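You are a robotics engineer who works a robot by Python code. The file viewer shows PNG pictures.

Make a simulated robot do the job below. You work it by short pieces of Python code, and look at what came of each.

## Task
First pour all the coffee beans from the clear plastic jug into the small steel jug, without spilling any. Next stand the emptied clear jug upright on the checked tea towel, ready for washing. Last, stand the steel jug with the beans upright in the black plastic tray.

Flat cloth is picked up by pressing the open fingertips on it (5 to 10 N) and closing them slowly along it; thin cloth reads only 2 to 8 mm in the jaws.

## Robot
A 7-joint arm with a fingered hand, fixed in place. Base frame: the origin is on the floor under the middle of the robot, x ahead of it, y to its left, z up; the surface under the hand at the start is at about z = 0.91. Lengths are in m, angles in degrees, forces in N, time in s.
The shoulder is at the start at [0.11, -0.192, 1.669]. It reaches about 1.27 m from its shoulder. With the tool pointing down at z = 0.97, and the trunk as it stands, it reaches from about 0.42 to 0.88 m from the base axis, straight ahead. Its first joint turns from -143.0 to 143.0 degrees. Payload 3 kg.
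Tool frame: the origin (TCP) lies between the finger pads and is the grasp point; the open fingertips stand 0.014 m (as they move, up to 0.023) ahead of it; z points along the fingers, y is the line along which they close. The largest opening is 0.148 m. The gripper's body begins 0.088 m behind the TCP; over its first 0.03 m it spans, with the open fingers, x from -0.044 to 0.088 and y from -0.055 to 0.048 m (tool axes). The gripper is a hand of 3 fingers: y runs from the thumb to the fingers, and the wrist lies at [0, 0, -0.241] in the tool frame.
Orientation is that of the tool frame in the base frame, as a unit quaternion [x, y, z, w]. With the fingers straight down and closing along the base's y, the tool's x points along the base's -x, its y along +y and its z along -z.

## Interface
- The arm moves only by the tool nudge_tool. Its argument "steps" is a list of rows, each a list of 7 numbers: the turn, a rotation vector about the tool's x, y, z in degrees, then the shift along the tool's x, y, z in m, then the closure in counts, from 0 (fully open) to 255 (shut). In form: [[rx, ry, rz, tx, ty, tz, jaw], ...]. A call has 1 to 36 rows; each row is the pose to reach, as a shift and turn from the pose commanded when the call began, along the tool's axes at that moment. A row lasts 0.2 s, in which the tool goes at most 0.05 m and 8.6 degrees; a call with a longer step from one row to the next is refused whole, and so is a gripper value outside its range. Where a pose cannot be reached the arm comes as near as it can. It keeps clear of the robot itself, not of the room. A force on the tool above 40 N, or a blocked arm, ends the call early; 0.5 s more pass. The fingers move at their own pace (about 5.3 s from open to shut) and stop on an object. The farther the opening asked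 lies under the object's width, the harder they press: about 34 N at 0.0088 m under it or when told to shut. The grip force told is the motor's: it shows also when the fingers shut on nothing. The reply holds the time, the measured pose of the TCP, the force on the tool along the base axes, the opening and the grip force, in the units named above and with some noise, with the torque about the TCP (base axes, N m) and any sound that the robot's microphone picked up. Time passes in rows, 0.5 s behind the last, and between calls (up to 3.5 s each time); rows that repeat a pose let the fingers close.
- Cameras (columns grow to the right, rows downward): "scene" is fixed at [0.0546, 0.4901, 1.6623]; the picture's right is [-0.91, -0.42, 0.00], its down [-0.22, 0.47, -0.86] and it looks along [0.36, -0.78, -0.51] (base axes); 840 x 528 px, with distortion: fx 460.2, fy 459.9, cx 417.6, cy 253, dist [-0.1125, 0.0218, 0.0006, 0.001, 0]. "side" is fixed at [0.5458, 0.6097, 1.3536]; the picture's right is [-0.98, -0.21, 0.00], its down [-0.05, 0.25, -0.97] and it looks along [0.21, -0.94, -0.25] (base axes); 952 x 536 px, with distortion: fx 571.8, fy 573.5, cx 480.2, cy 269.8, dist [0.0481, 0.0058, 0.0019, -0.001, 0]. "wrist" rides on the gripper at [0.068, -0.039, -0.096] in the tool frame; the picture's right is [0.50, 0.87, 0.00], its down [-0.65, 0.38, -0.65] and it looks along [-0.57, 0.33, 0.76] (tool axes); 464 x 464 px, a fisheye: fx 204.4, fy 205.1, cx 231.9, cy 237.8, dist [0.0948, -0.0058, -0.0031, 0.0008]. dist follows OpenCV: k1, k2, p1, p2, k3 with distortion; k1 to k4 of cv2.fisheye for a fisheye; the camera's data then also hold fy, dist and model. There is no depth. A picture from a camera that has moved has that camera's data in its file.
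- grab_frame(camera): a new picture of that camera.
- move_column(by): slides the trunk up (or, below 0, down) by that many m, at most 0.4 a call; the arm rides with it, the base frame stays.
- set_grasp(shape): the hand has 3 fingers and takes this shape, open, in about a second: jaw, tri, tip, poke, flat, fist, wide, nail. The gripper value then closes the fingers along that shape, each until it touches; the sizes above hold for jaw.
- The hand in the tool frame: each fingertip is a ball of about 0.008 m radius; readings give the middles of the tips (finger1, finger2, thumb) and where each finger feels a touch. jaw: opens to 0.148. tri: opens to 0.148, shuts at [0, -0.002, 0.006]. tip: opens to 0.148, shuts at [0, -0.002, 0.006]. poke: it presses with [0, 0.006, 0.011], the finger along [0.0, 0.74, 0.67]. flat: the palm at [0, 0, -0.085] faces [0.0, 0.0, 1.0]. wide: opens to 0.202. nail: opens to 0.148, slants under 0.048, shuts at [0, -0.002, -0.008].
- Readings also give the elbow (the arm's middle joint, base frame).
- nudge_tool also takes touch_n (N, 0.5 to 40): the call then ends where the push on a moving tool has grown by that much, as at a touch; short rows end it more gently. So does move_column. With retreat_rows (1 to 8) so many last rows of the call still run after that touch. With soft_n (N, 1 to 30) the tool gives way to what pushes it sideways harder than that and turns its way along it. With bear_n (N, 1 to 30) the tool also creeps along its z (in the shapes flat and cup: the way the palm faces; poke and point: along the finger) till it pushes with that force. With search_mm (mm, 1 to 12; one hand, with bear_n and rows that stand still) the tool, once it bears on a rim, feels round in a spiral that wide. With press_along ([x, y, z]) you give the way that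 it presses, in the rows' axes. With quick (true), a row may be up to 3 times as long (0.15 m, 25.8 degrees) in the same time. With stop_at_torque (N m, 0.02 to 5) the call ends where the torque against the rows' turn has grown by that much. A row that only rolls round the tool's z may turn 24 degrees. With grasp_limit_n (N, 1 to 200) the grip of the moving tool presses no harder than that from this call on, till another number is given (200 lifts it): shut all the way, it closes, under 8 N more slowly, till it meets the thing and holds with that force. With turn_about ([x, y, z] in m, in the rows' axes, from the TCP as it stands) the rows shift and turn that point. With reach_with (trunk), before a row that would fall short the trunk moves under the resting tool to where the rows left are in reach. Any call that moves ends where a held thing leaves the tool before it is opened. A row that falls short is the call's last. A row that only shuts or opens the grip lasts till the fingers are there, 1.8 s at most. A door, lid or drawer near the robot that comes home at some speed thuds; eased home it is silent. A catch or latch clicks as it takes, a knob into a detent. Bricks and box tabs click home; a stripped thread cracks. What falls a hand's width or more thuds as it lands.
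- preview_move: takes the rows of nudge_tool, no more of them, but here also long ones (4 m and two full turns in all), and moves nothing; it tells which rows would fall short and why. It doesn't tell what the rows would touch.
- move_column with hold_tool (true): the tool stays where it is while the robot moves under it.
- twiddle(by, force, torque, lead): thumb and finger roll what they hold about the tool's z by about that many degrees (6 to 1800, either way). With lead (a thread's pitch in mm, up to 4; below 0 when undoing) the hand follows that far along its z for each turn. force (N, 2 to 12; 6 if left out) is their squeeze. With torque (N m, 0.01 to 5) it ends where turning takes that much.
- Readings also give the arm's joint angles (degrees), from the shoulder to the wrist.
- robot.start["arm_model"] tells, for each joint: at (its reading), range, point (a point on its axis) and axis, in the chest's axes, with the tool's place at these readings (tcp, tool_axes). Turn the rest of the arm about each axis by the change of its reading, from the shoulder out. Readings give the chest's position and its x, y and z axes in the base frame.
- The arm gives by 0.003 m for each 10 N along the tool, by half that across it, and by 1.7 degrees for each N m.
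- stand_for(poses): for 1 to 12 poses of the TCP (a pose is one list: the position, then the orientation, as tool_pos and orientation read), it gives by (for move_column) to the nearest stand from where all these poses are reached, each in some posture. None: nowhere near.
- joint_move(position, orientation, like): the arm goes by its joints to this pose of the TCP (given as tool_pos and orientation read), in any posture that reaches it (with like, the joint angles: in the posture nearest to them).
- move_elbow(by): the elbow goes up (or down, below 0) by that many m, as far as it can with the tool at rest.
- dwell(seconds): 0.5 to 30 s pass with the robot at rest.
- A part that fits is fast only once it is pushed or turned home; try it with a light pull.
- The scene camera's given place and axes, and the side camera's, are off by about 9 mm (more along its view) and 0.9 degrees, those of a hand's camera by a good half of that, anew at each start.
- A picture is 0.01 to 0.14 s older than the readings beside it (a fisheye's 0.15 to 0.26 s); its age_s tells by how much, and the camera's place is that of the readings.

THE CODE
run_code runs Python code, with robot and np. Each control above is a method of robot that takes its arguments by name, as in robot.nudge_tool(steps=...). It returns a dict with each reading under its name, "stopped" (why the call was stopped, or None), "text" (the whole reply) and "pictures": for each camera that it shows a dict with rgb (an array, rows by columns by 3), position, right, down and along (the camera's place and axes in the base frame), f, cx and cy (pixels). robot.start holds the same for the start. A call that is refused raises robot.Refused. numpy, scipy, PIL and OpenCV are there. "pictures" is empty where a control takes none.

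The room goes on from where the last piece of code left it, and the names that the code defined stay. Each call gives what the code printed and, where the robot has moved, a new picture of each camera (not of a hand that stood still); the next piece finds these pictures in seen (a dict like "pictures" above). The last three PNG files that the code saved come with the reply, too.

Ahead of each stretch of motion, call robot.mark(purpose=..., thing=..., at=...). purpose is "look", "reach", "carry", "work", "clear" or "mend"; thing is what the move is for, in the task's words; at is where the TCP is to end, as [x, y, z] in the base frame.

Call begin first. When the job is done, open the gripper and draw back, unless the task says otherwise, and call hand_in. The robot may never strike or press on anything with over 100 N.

Request:
begin()

```text
The code runs in /workdir/runs/start0.
time_s: 0.0
tool_pos: [0.7453, -0.5164, 1.3643]
orientation: [0.0, 1.0, 0.001, -0.001]
ft_force: [1.0, -0.4, 0.5]
torque: [-0.02, 0.02, -0.02]
gripper_width: 0.1477
grasp_force: 0.1
shape: jaw
fingertips: [[0.0705, 0.0405, 0.0063], [-0.0705, 0.0416, 0.0062], [0.0, -0.0817, 0.0054]]
joint angles: [84.4, 35.8, -35.9, 6.0, 18.8, -39.4, -94.2]
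elbow: [0.4855, -0.4945, 1.613]
trunk travel left (down, up): [-0.786, 0.104]
chest position: [0.003, -0.0034, 1.5829]
chest axes: [[1.0, 0.0, -0.0016], [0.0, 1.0, 0.0026], [0.0016, -0.0026, 1.0]]
at 0 s; pictures: scene, wrist, side
```

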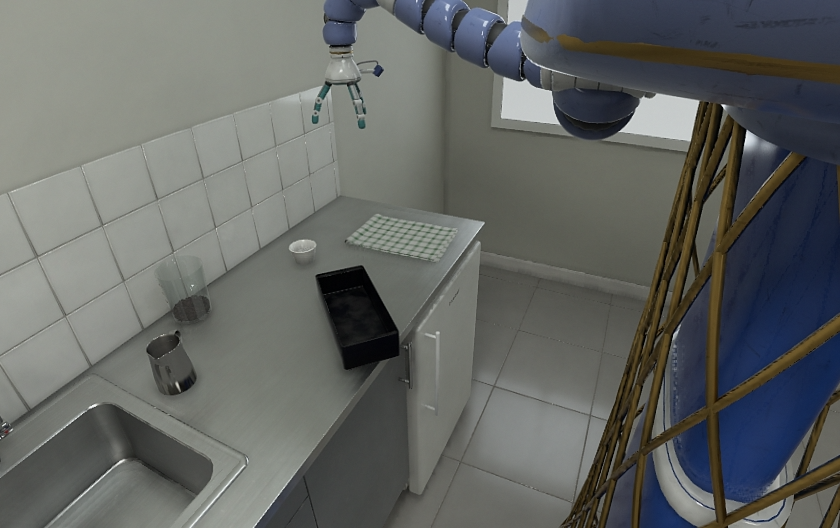

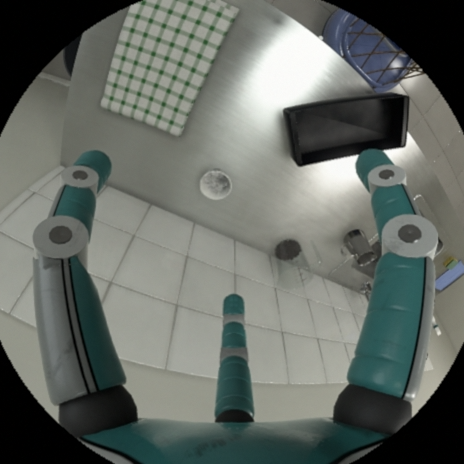

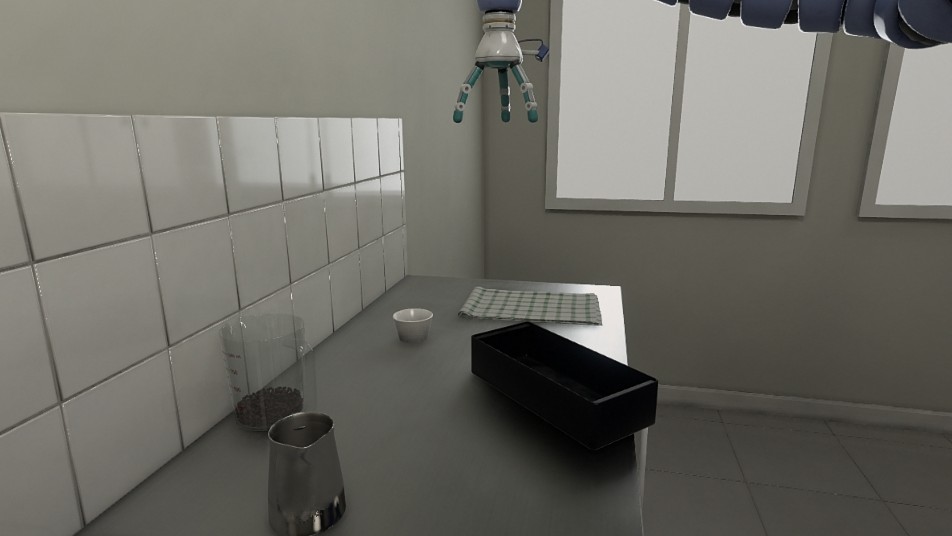

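```python
from PIL import Image
import cv2, os, json
S=robot.start
print(S.keys())
for k,v in S['pictures'].items():
    print(k,{a:(b if a!='rgb' else b.shape) for a,b in v.items()})
print(S['arm_model'])
def crop(p,box,scale,name,gamma=1.0):
    im=p['rgb'][box[1]:box[3],box[0]:box[2]].astype(np.float32)
    im=255*(im/255)**gamma
    im=cv2.resize(im,None,fx=scale,fy=scale,interpolation=cv2.INTER_CUBIC)
    Image.fromarray(np.clip(im,0,255).astype(np.uint8)).save(name)
crop(S['pictures']['side'],(190,290,390,536),5,'a.png',0.7)
crop(S['pictures']['scene'],(120,240,250,410),7,'b.png',0.7)
crop(S['pictures']['wrist'],(250,200,400,320),7,'c.png',0.8)
```

```text
dict_keys(['stopped', 'text', 'time_s', 'tool_pos', 'orientation', 'ft_force', 'torque', 'gripper_width', 'grasp_force', 'shape', 'fingertips', 'joint angles', 'elbow', 'trunk travel left (down, up)', 'chest position', 'chest axes', 'pictures', 'arm_model'])
scene {'position': array([0.0546, 0.4901, 1.6623]), 'right': array([-0.9068, -0.4217,  0.    ]), 'down': array([-0.2168,  0.4663, -0.8576]), 'along': array([ 0.3616, -0.7777, -0.5143]), 'f': 460.2, 'cx': 417.6, 'cy': 253.0, 'fy': 459.9, 'dist': array([-0.1125,  0.0218,  0.0006,  0.001 ,  0.    ]), 'model': 'radial', 'age_s': 0.108, 'rgb': (528, 840, 3)}
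wrist {'position': array([ 0.6762, -0.5561,  1.4598]), 'right': array([-5.013e-01,  8.652e-01,  4.000e-04]), 'down': array([0.656 , 0.3798, 0.6522]), 'along': array([ 0.5641,  0.3273, -0.758 ]), 'f': 204.4, 'cx': 231.9, 'cy': 237.8, 'fy': 205.1, 'dist': array([ 0.0948, -0.0058, -0.0031,  0.0008]), 'model': 'fisheye', 'age_s': 0.236, 'rgb': (464, 464, 3)}
side {'position': array([0.5458, 0.6097, 1.3536]), 'right': array([-0.9768, -0.214 ,  0.    ]), 'down': array([-0.0542,  0.2475, -0.9674]), 'along': array([ 0.207 , -0.945 , -0.2534]), 'f': 571.8, 'cx': 480.2, 'cy': 269.8, 'fy': 573.5, 'dist': array([ 0.0481,  0.0058,  0.0019, -0.001 ,  0.    ]), 'model': 'radial', 'age_s': 0.087, 'rgb': (536, 952, 3)}
{'at': [84.42, 35.81, -35.93, 6.03, 18.77, -39.44, -94.17], 'range': [[-141.0, 141.0], [-24.0, 37.0], [-36.0, 36.0], [-17.0, 37.0], [-164.0, 164.0], [-39.0, 39.0], [-172.0, 172.0]], 'point': [[0.1073, -0.1877, 0.0857], [0.1195, -0.3096, -0.0885], [0.1792, -0.4416, -0.045], [0.4818, -0.49, 0.0322], [0.5516, -0.495, 0.0701], [0.7394, -0.5089, 0.0259], [0.7395, -0.5092, -0.0341]], 'axis': [[0.0016, -0.0026, -1.0], [-2.9858, -0.2916, -0.004], [0.0613, -0.6012, -1.9065], [-0.8883, -3.7277, 1.1469], [0.8769, -0.0623, 0.4767], [-0.2192, -2.992, 0.0123], [0.0022, -0.0043, -1.0]], 'slides': [False, False, False, False, False, False, False], 'tcp': [0.7399, -0.5099, -0.2147], 'tool_axes': [[-1.0, 0.0004, -0.0022], [0.0004, 1.0, -0.0043], [0.0022, -0.0043, -1.0]]}
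at 0 s; pictures: a.png, b.png, c.png
```

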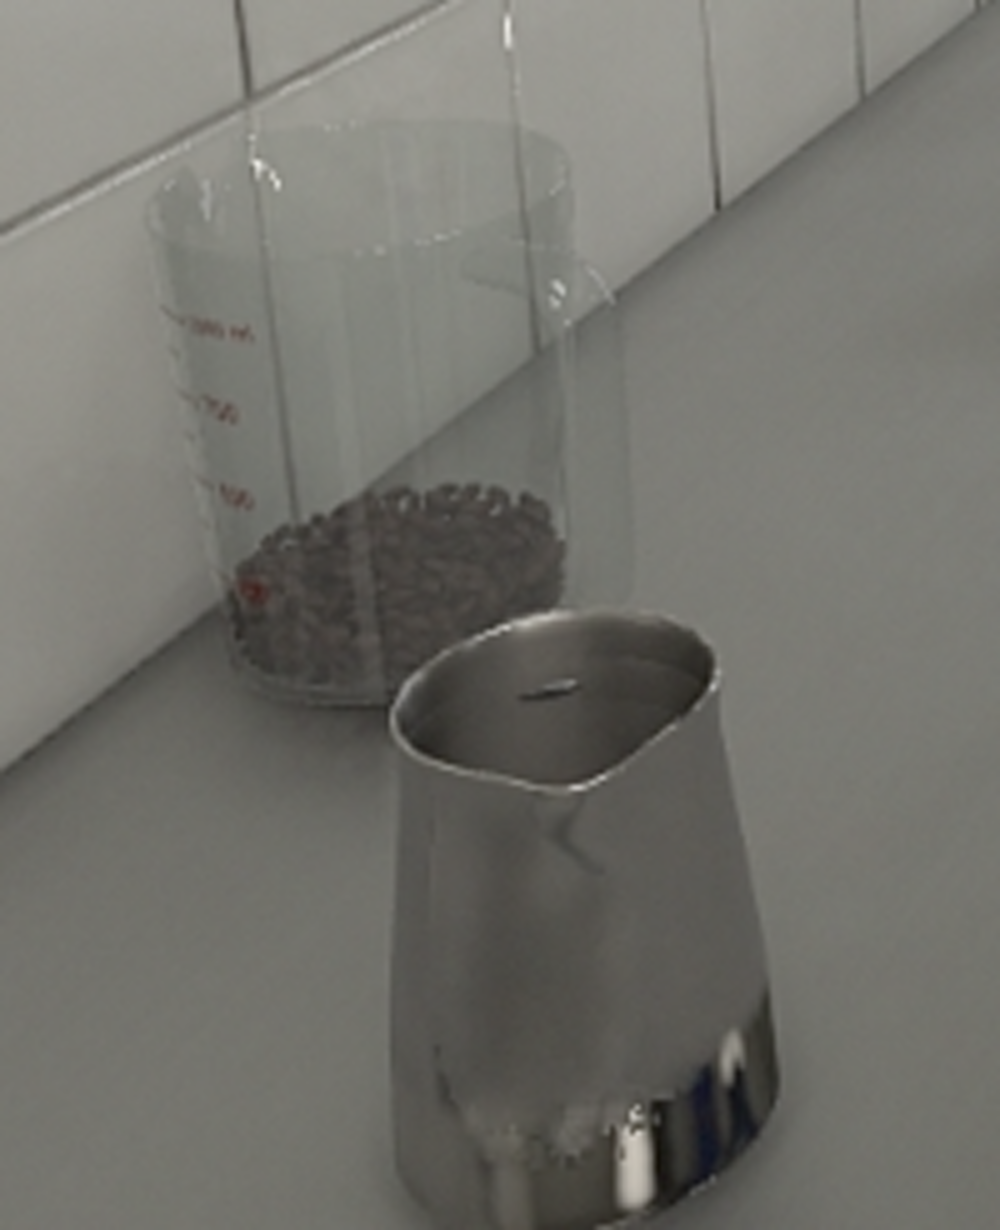

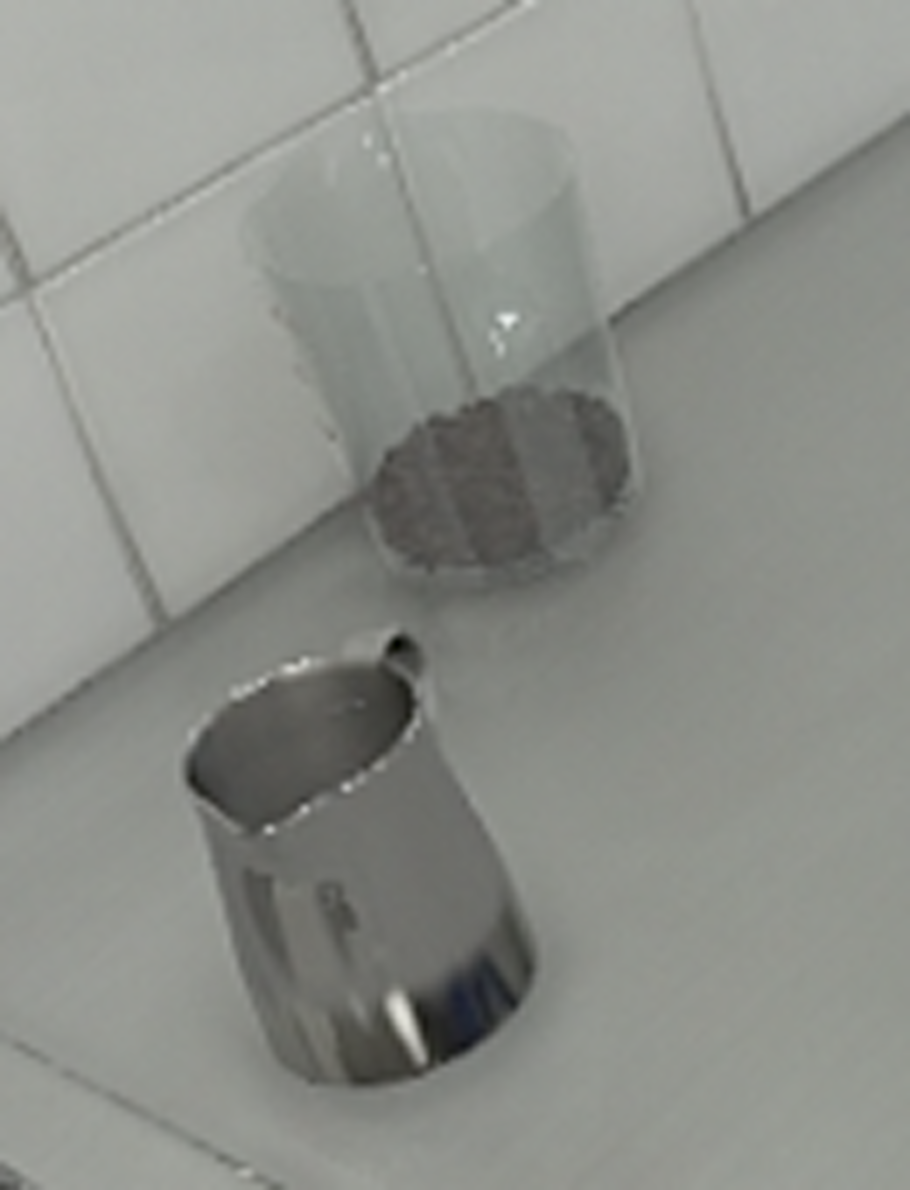

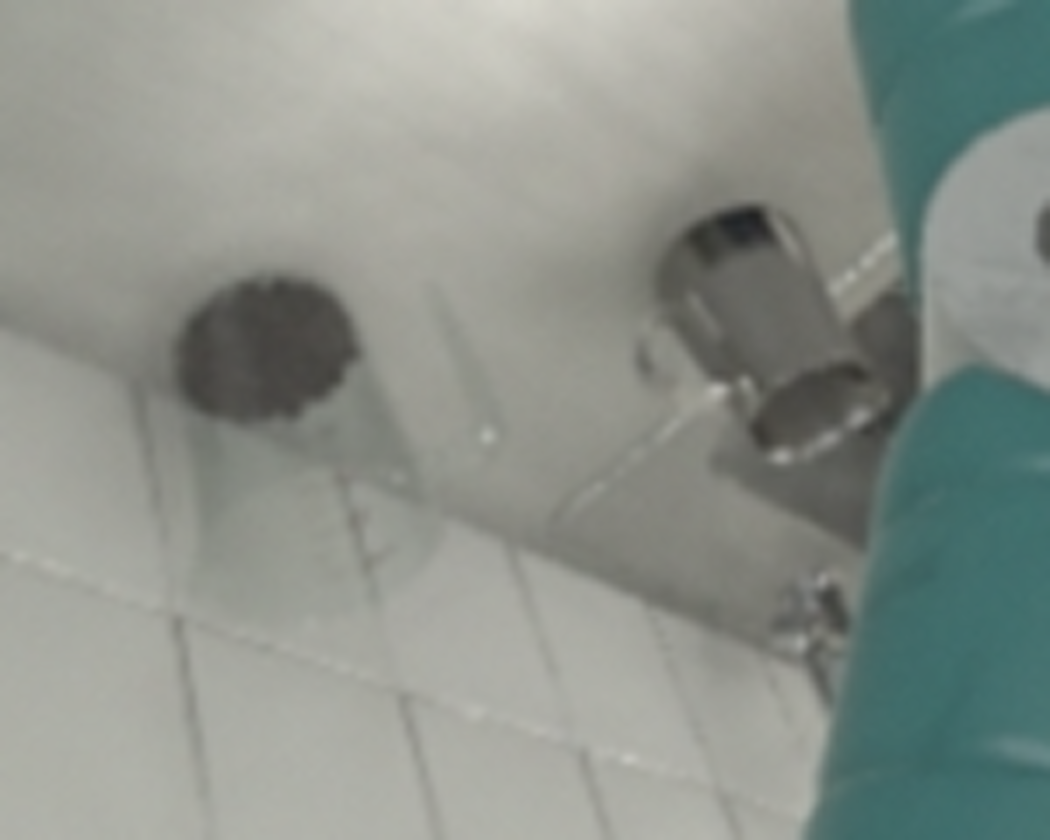

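```python
from scipy.spatial.transform import Rotation as Rot
from scipy.optimize import least_squares
def avg(cam,n=12):
    ims=[];p=None
    for i in range(n):
        r=robot.grab_frame(camera=cam)
        p=r['pictures'][cam]
        ims.append(p['rgb'].astype(np.float32))
    p=dict(p);p['rgb']=np.mean(ims,0)
    return p
P0={c:avg(c) for c in ['scene','side','wrist']}
def K(p): return np.array([[p['f'],0,p['cx']],[0,p['fy'],p['cy']],[0,0,1.]])
def Rm(p): return np.array([p['right'],p['down'],p['along']])
def proj(p,X):
    X=np.atleast_2d(np.array(X,float))
    Xc=(X-p['position'])@Rm(p).T
    if p['model']=='fisheye':
        r=np.hypot(Xc[:,0],Xc[:,1]);th=np.arctan2(r,Xc[:,2]);k=p['dist']
        td=th*(1+k[0]*th**2+k[1]*th**4+k[2]*th**6+k[3]*th**8)
        return np.c_[p['f']*td*Xc[:,0]/r+p['cx'],p['fy']*td*Xc[:,1]/r+p['cy']]
    return cv2.projectPoints(Xc,np.zeros(3),np.zeros(3),K(p),p['dist'])[0][:,0]
def ray(p,uv):
    uv=np.array(uv,float)
    if p['model']=='fisheye':
        x=(uv[0]-p['cx'])/p['f'];y=(uv[1]-p['cy'])/p['fy'];td=np.hypot(x,y);k=p['dist'];th=td
        for i in range(50): th=td/(1+k[0]*th**2+k[1]*th**4+k[2]*th**6+k[3]*th**8)
        d=np.array([np.sin(th)*x/td,np.sin(th)*y/td,np.cos(th)])
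    else:
        n=cv2.undistortPointsIter(uv.reshape(1,1,2),K(p),p['dist'],None,None,(3,100,1e-9))[0,0]
        d=np.array([n[0],n[1],1]);d/=np.linalg.norm(d)
    return d@Rm(p)
def onz(p,uv,z):
    d=ray(p,uv);return p['position']+d*(z-p['position'][2])/d[2]
def tri(obs):
    A=np.zeros((3,3));b=np.zeros(3)
    for p,uv in obs:
        d=ray(p,uv);M=np.eye(3)-np.outer(d,d);A+=M;b+=M@p['position']
    X=np.linalg.solve(A,b)
    return X,[np.round(proj(p,X)[0]-uv,1) for p,uv in obs]
def crop(p,box,scale,name,gamma=1.0,lo=0,hi=255,grid=10,pts=None,lines=None):
    im=p['rgb'][box[1]:box[3],box[0]:box[2]].astype(np.float32)
    im=255*np.clip((im-lo)/(hi-lo),0,1)**gamma
    im=cv2.resize(im,None,fx=scale,fy=scale,interpolation=cv2.INTER_CUBIC)
    im=np.ascontiguousarray(np.clip(im,0,255).astype(np.uint8))
    f=lambda u,v:(int(round((u-box[0]+.5)*scale-.5)),int(round((v-box[1]+.5)*scale-.5)))
    if grid:
        for u in range(-(-box[0]//grid)*grid,box[2],grid):
            x=f(u,0)[0];cv2.line(im,(x,0),(x,8),(255,255,0),1)
            if u%(2*grid)==0:cv2.putText(im,str(u),(x-12,20),0,0.4,(255,255,0),1)
        for v in range(-(-box[1]//grid)*grid,box[3],grid):
            y=f(0,v)[1];cv2.line(im,(0,y),(8,y),(255,255,0),1)
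            if v%(2*grid)==0:cv2.putText(im,str(v),(10,y+4),0,0.4,(255,255,0),1)
    if pts is not None:
        for u,v in pts: 
            if abs(u)<5000 and abs(v)<5000: cv2.circle(im,f(u,v),1,(255,0,0),-1)
    Image.fromarray(im).save(name)
np.set_printoptions(precision=4,suppress=True,linewidth=150)
crop(P0['side'],(205,295,335,445),8,'a.png',1,60,150)
crop(P0['scene'],(140,245,225,335),12,'b.png',1,80,170)
crop(P0['wrist'],(260,225,335,305),12,'c.png',1,110,190)
print(robot.grab_frame(camera='side')['text'])
```

```text
taken
at 0 s; pictures: a.png, b.png, c.png
```

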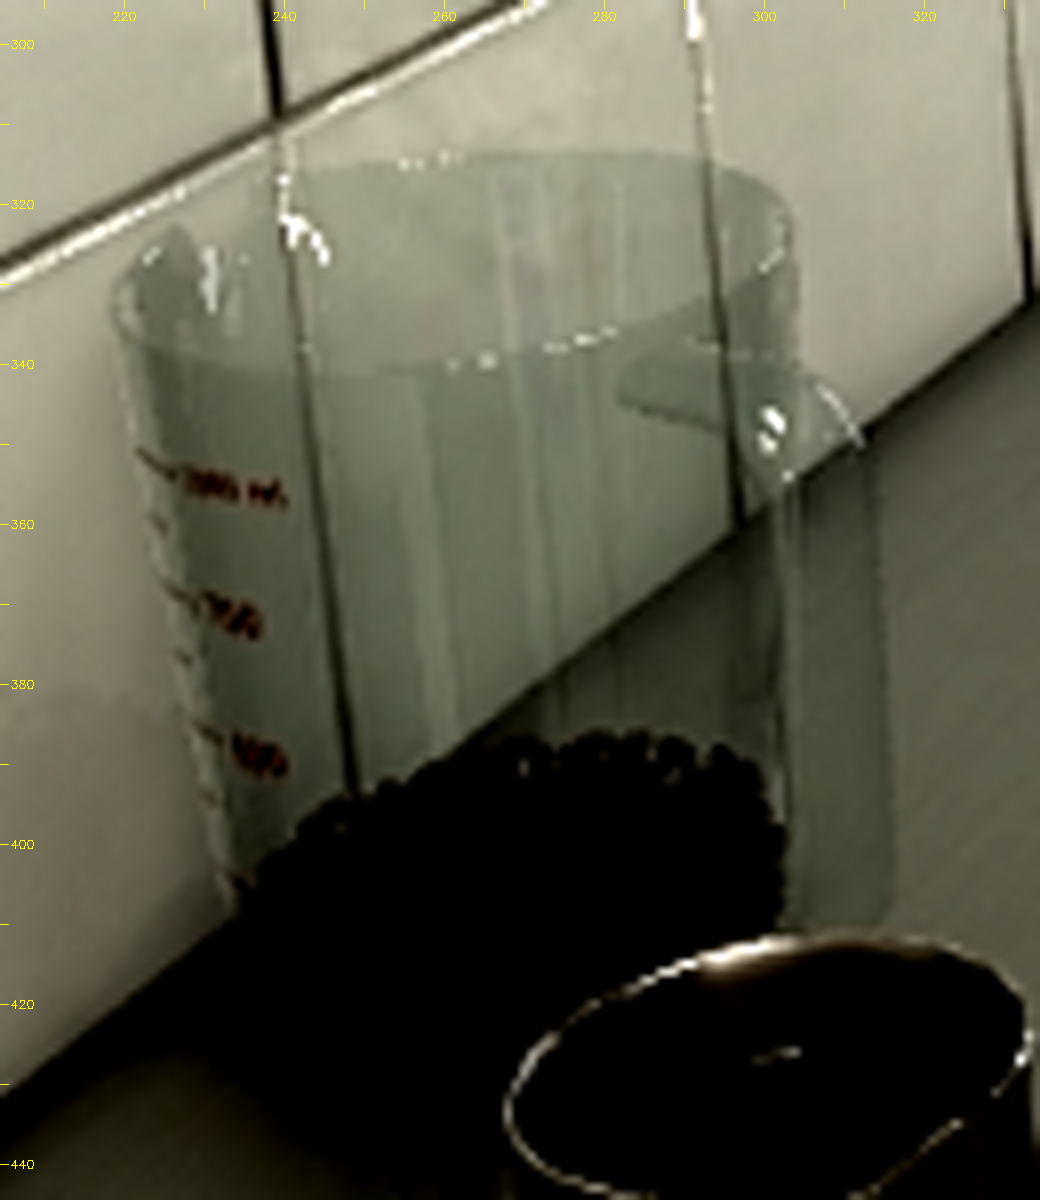

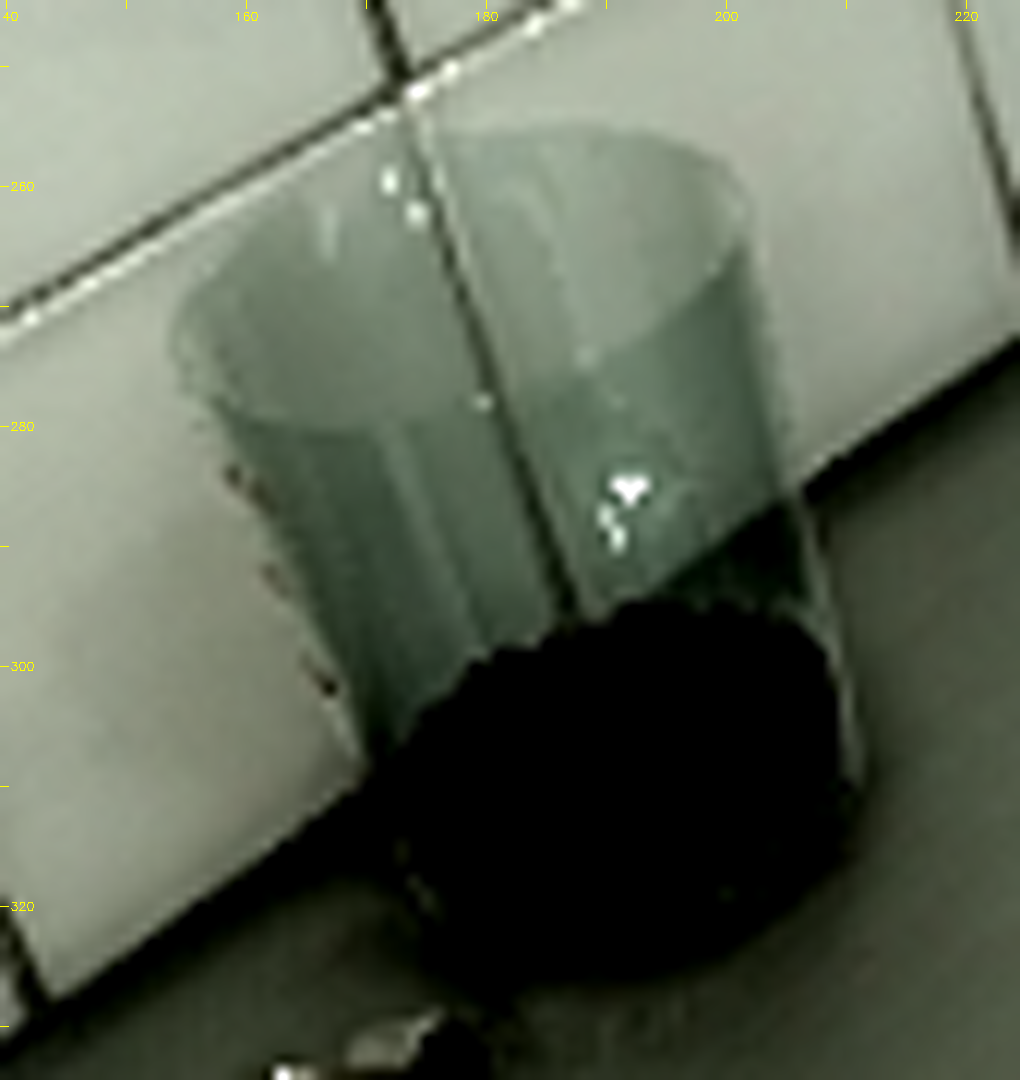

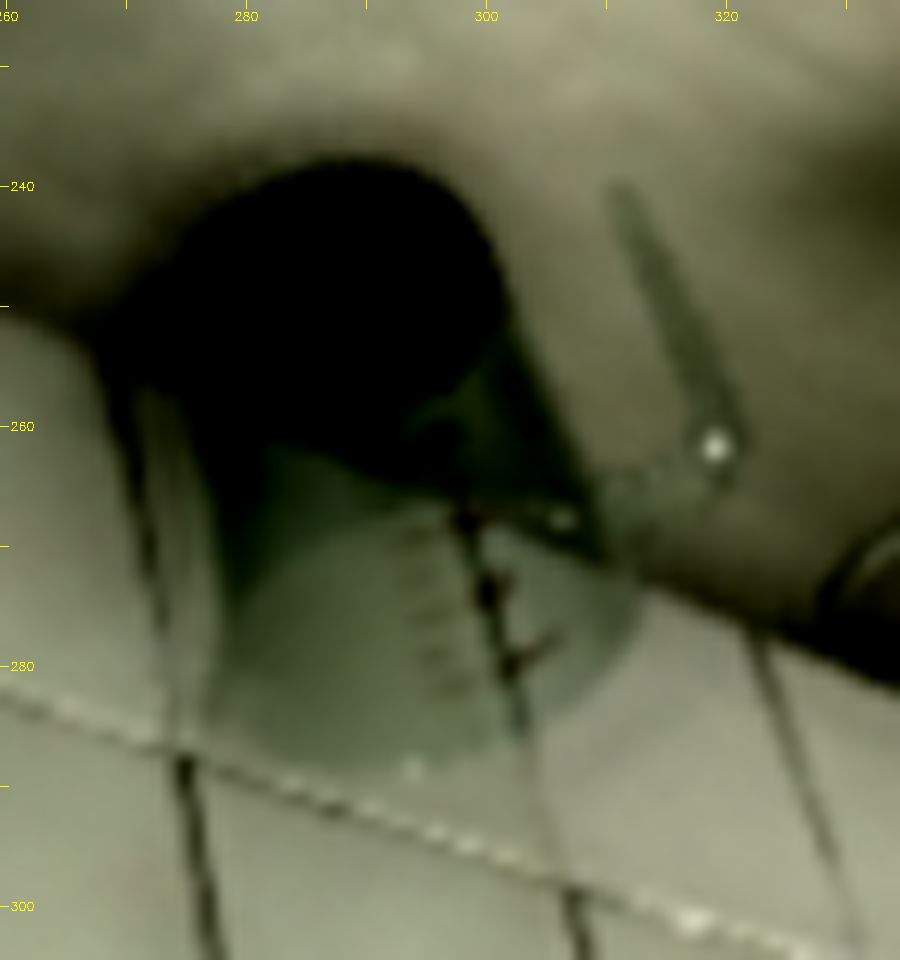

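```python
crop(P0['side'],(380,260,680,460),4,'a.png',0.6,grid=10)
crop(P0['scene'],(270,180,500,380),5,'b.png',0.6)
crop(P0['wrist'],(50,0,430,300),3,'c.png',0.7)
```

```text
at 0 s; pictures: a.png, b.png, c.png
```

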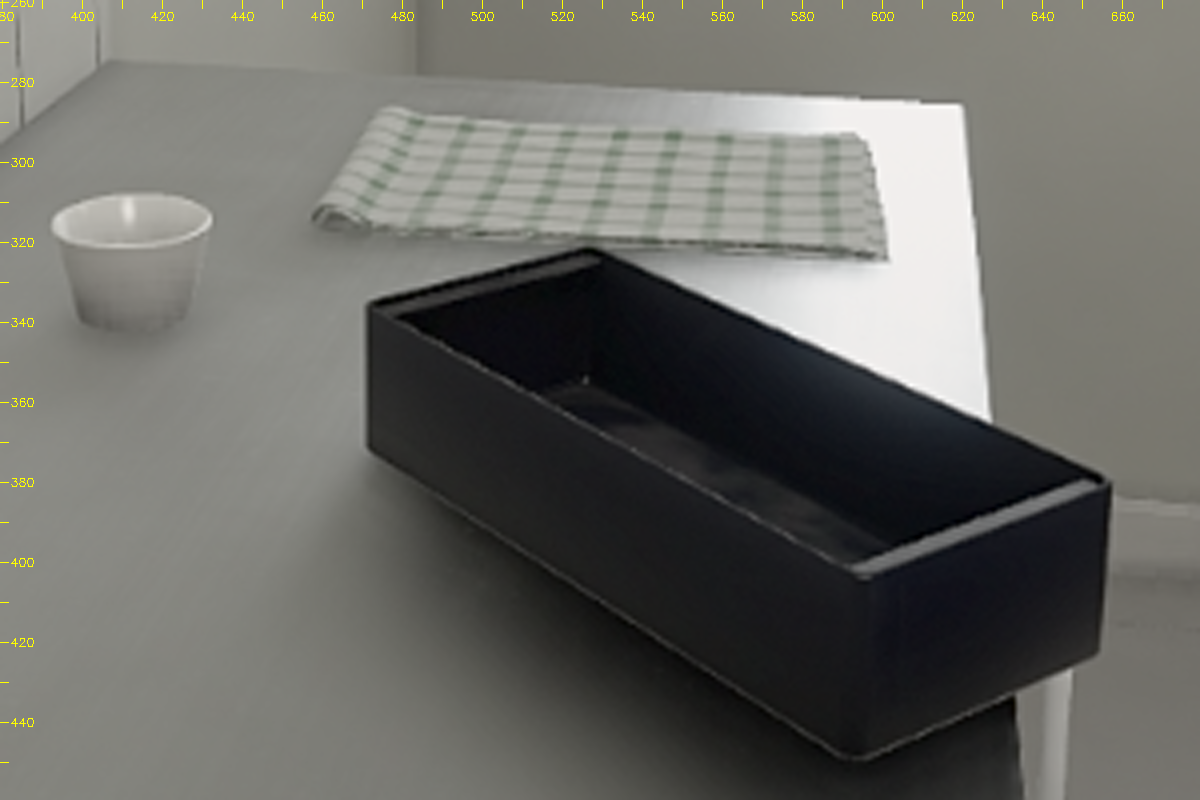

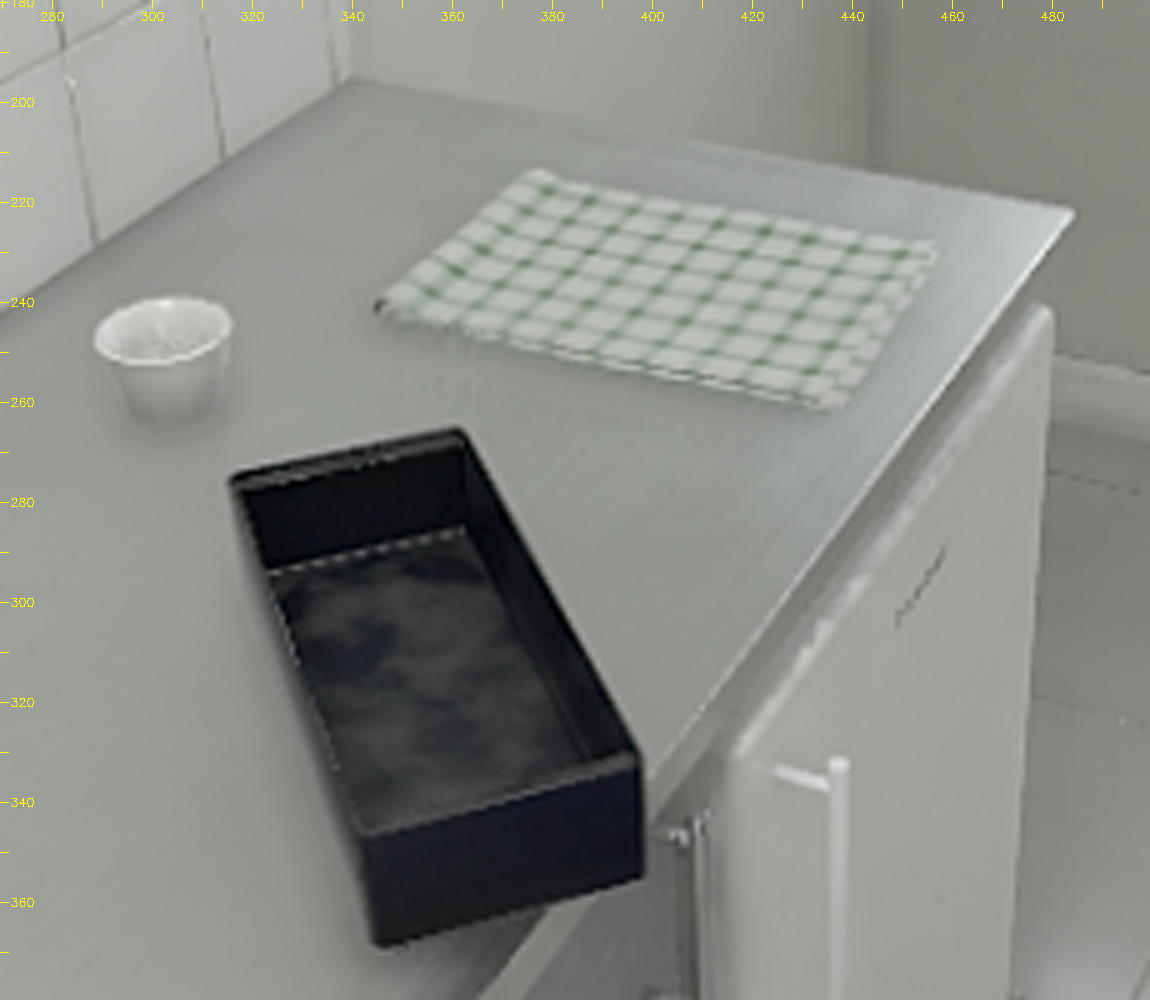

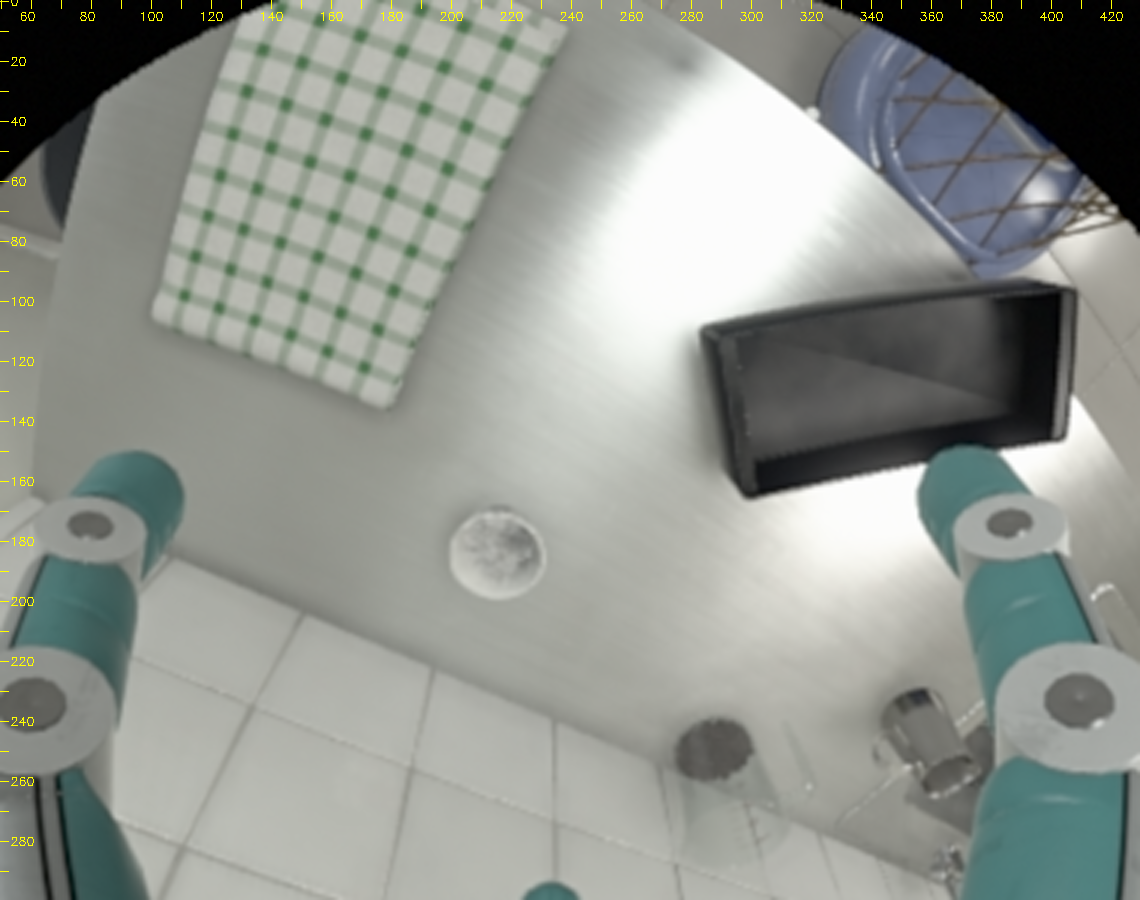

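```python
crop(P0['side'],(430,0,570,140),7,'a.png',0.7,grid=10)
crop(P0['scene'],(290,20,410,140),8,'b.png',0.7)
crop(P0['wrist'],(40,160,380,400),4,'c.png',1,80,220)
```

```text
at 0 s; pictures: a.png, b.png, c.png
```

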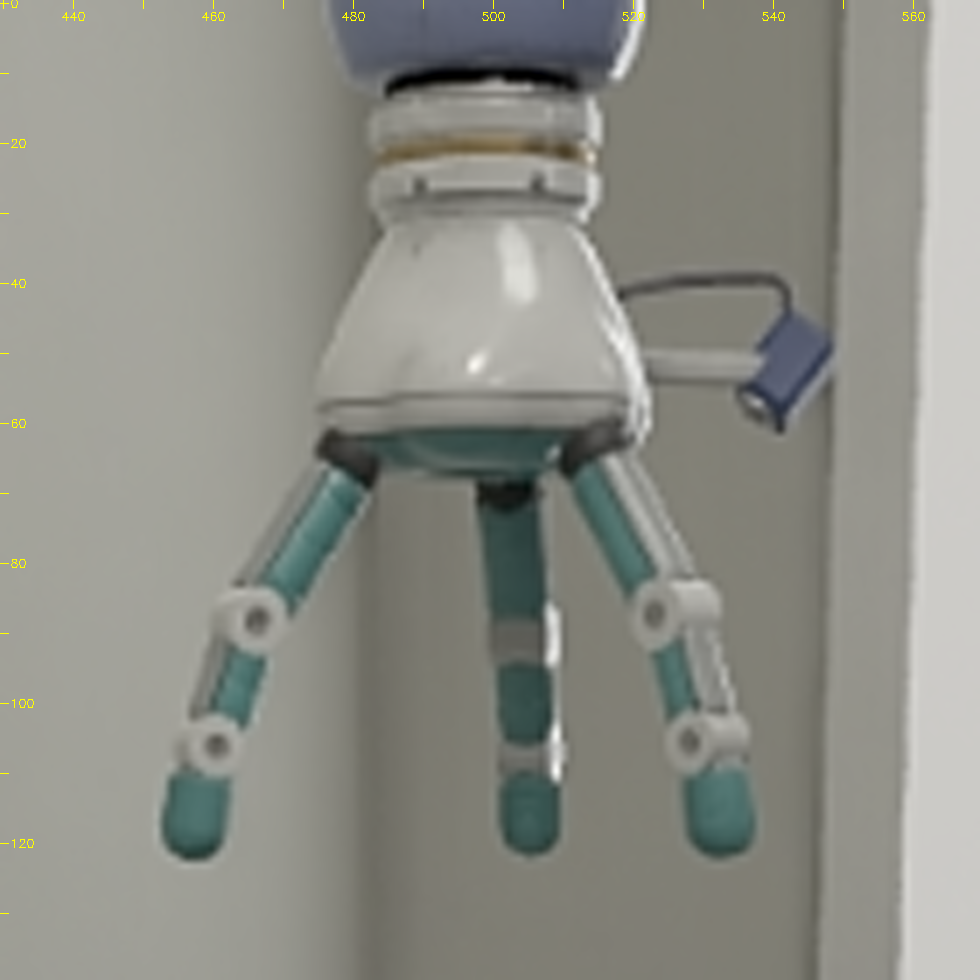

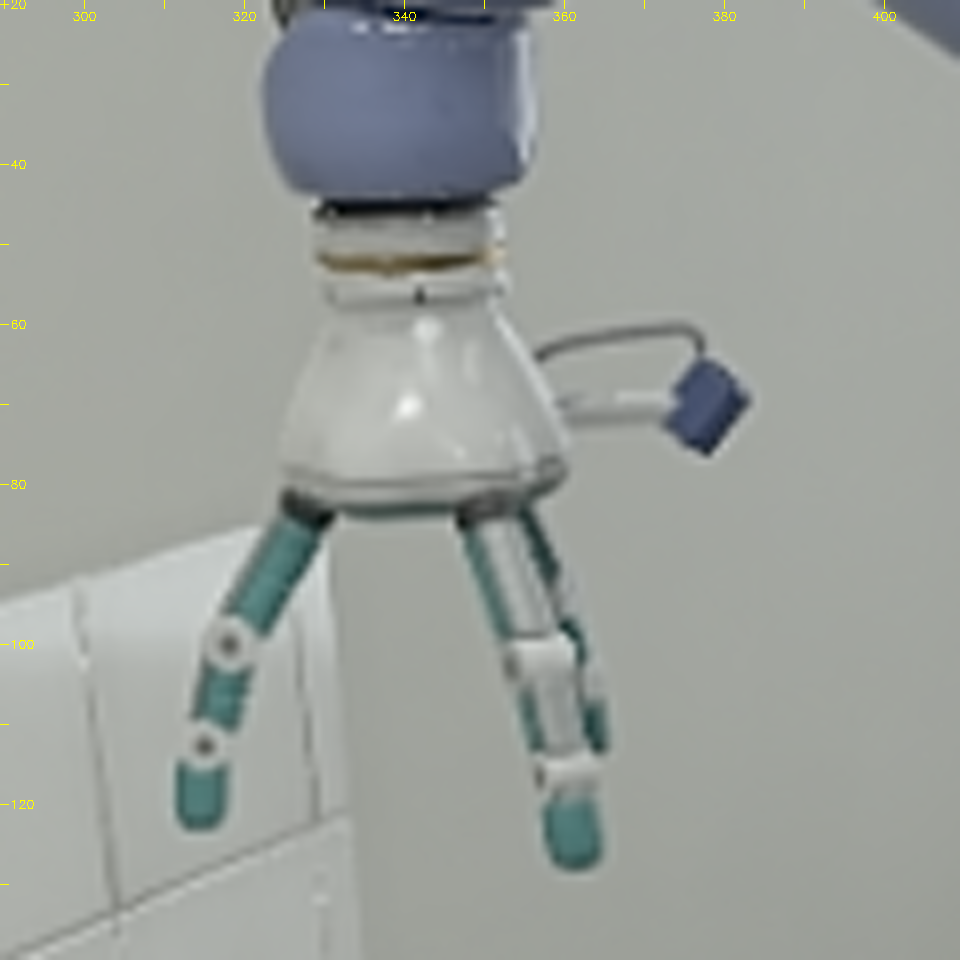

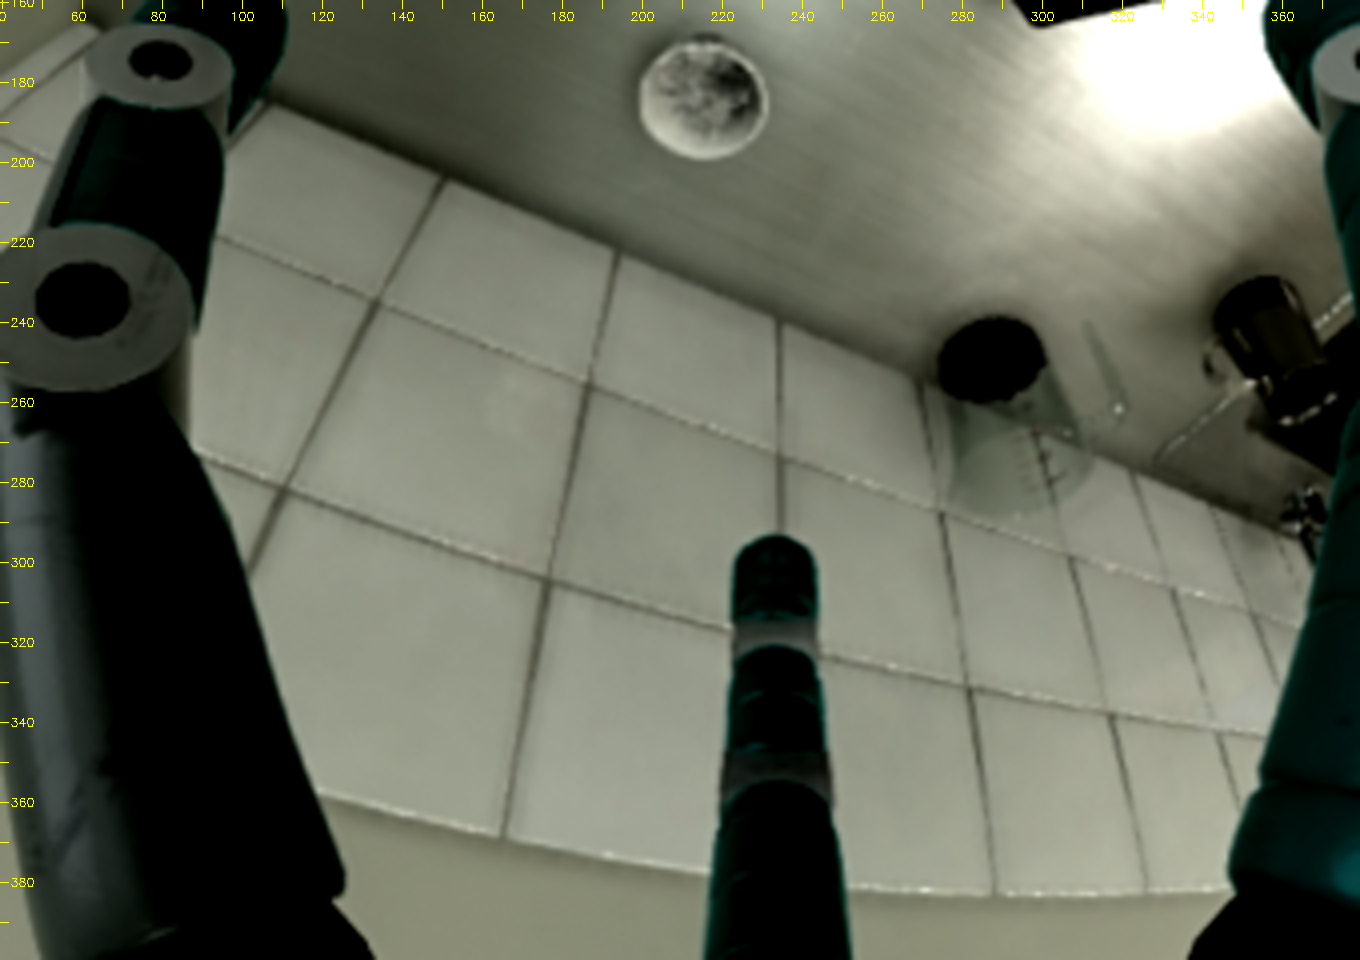

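```python
crop(P0['side'],(0,100,420,536),3,'a.png',0.7,grid=10)
crop(P0['scene'],(0,80,360,420),4,'b.png',1,60,210)
```

```text
at 0 s; pictures: a.png, b.png
```

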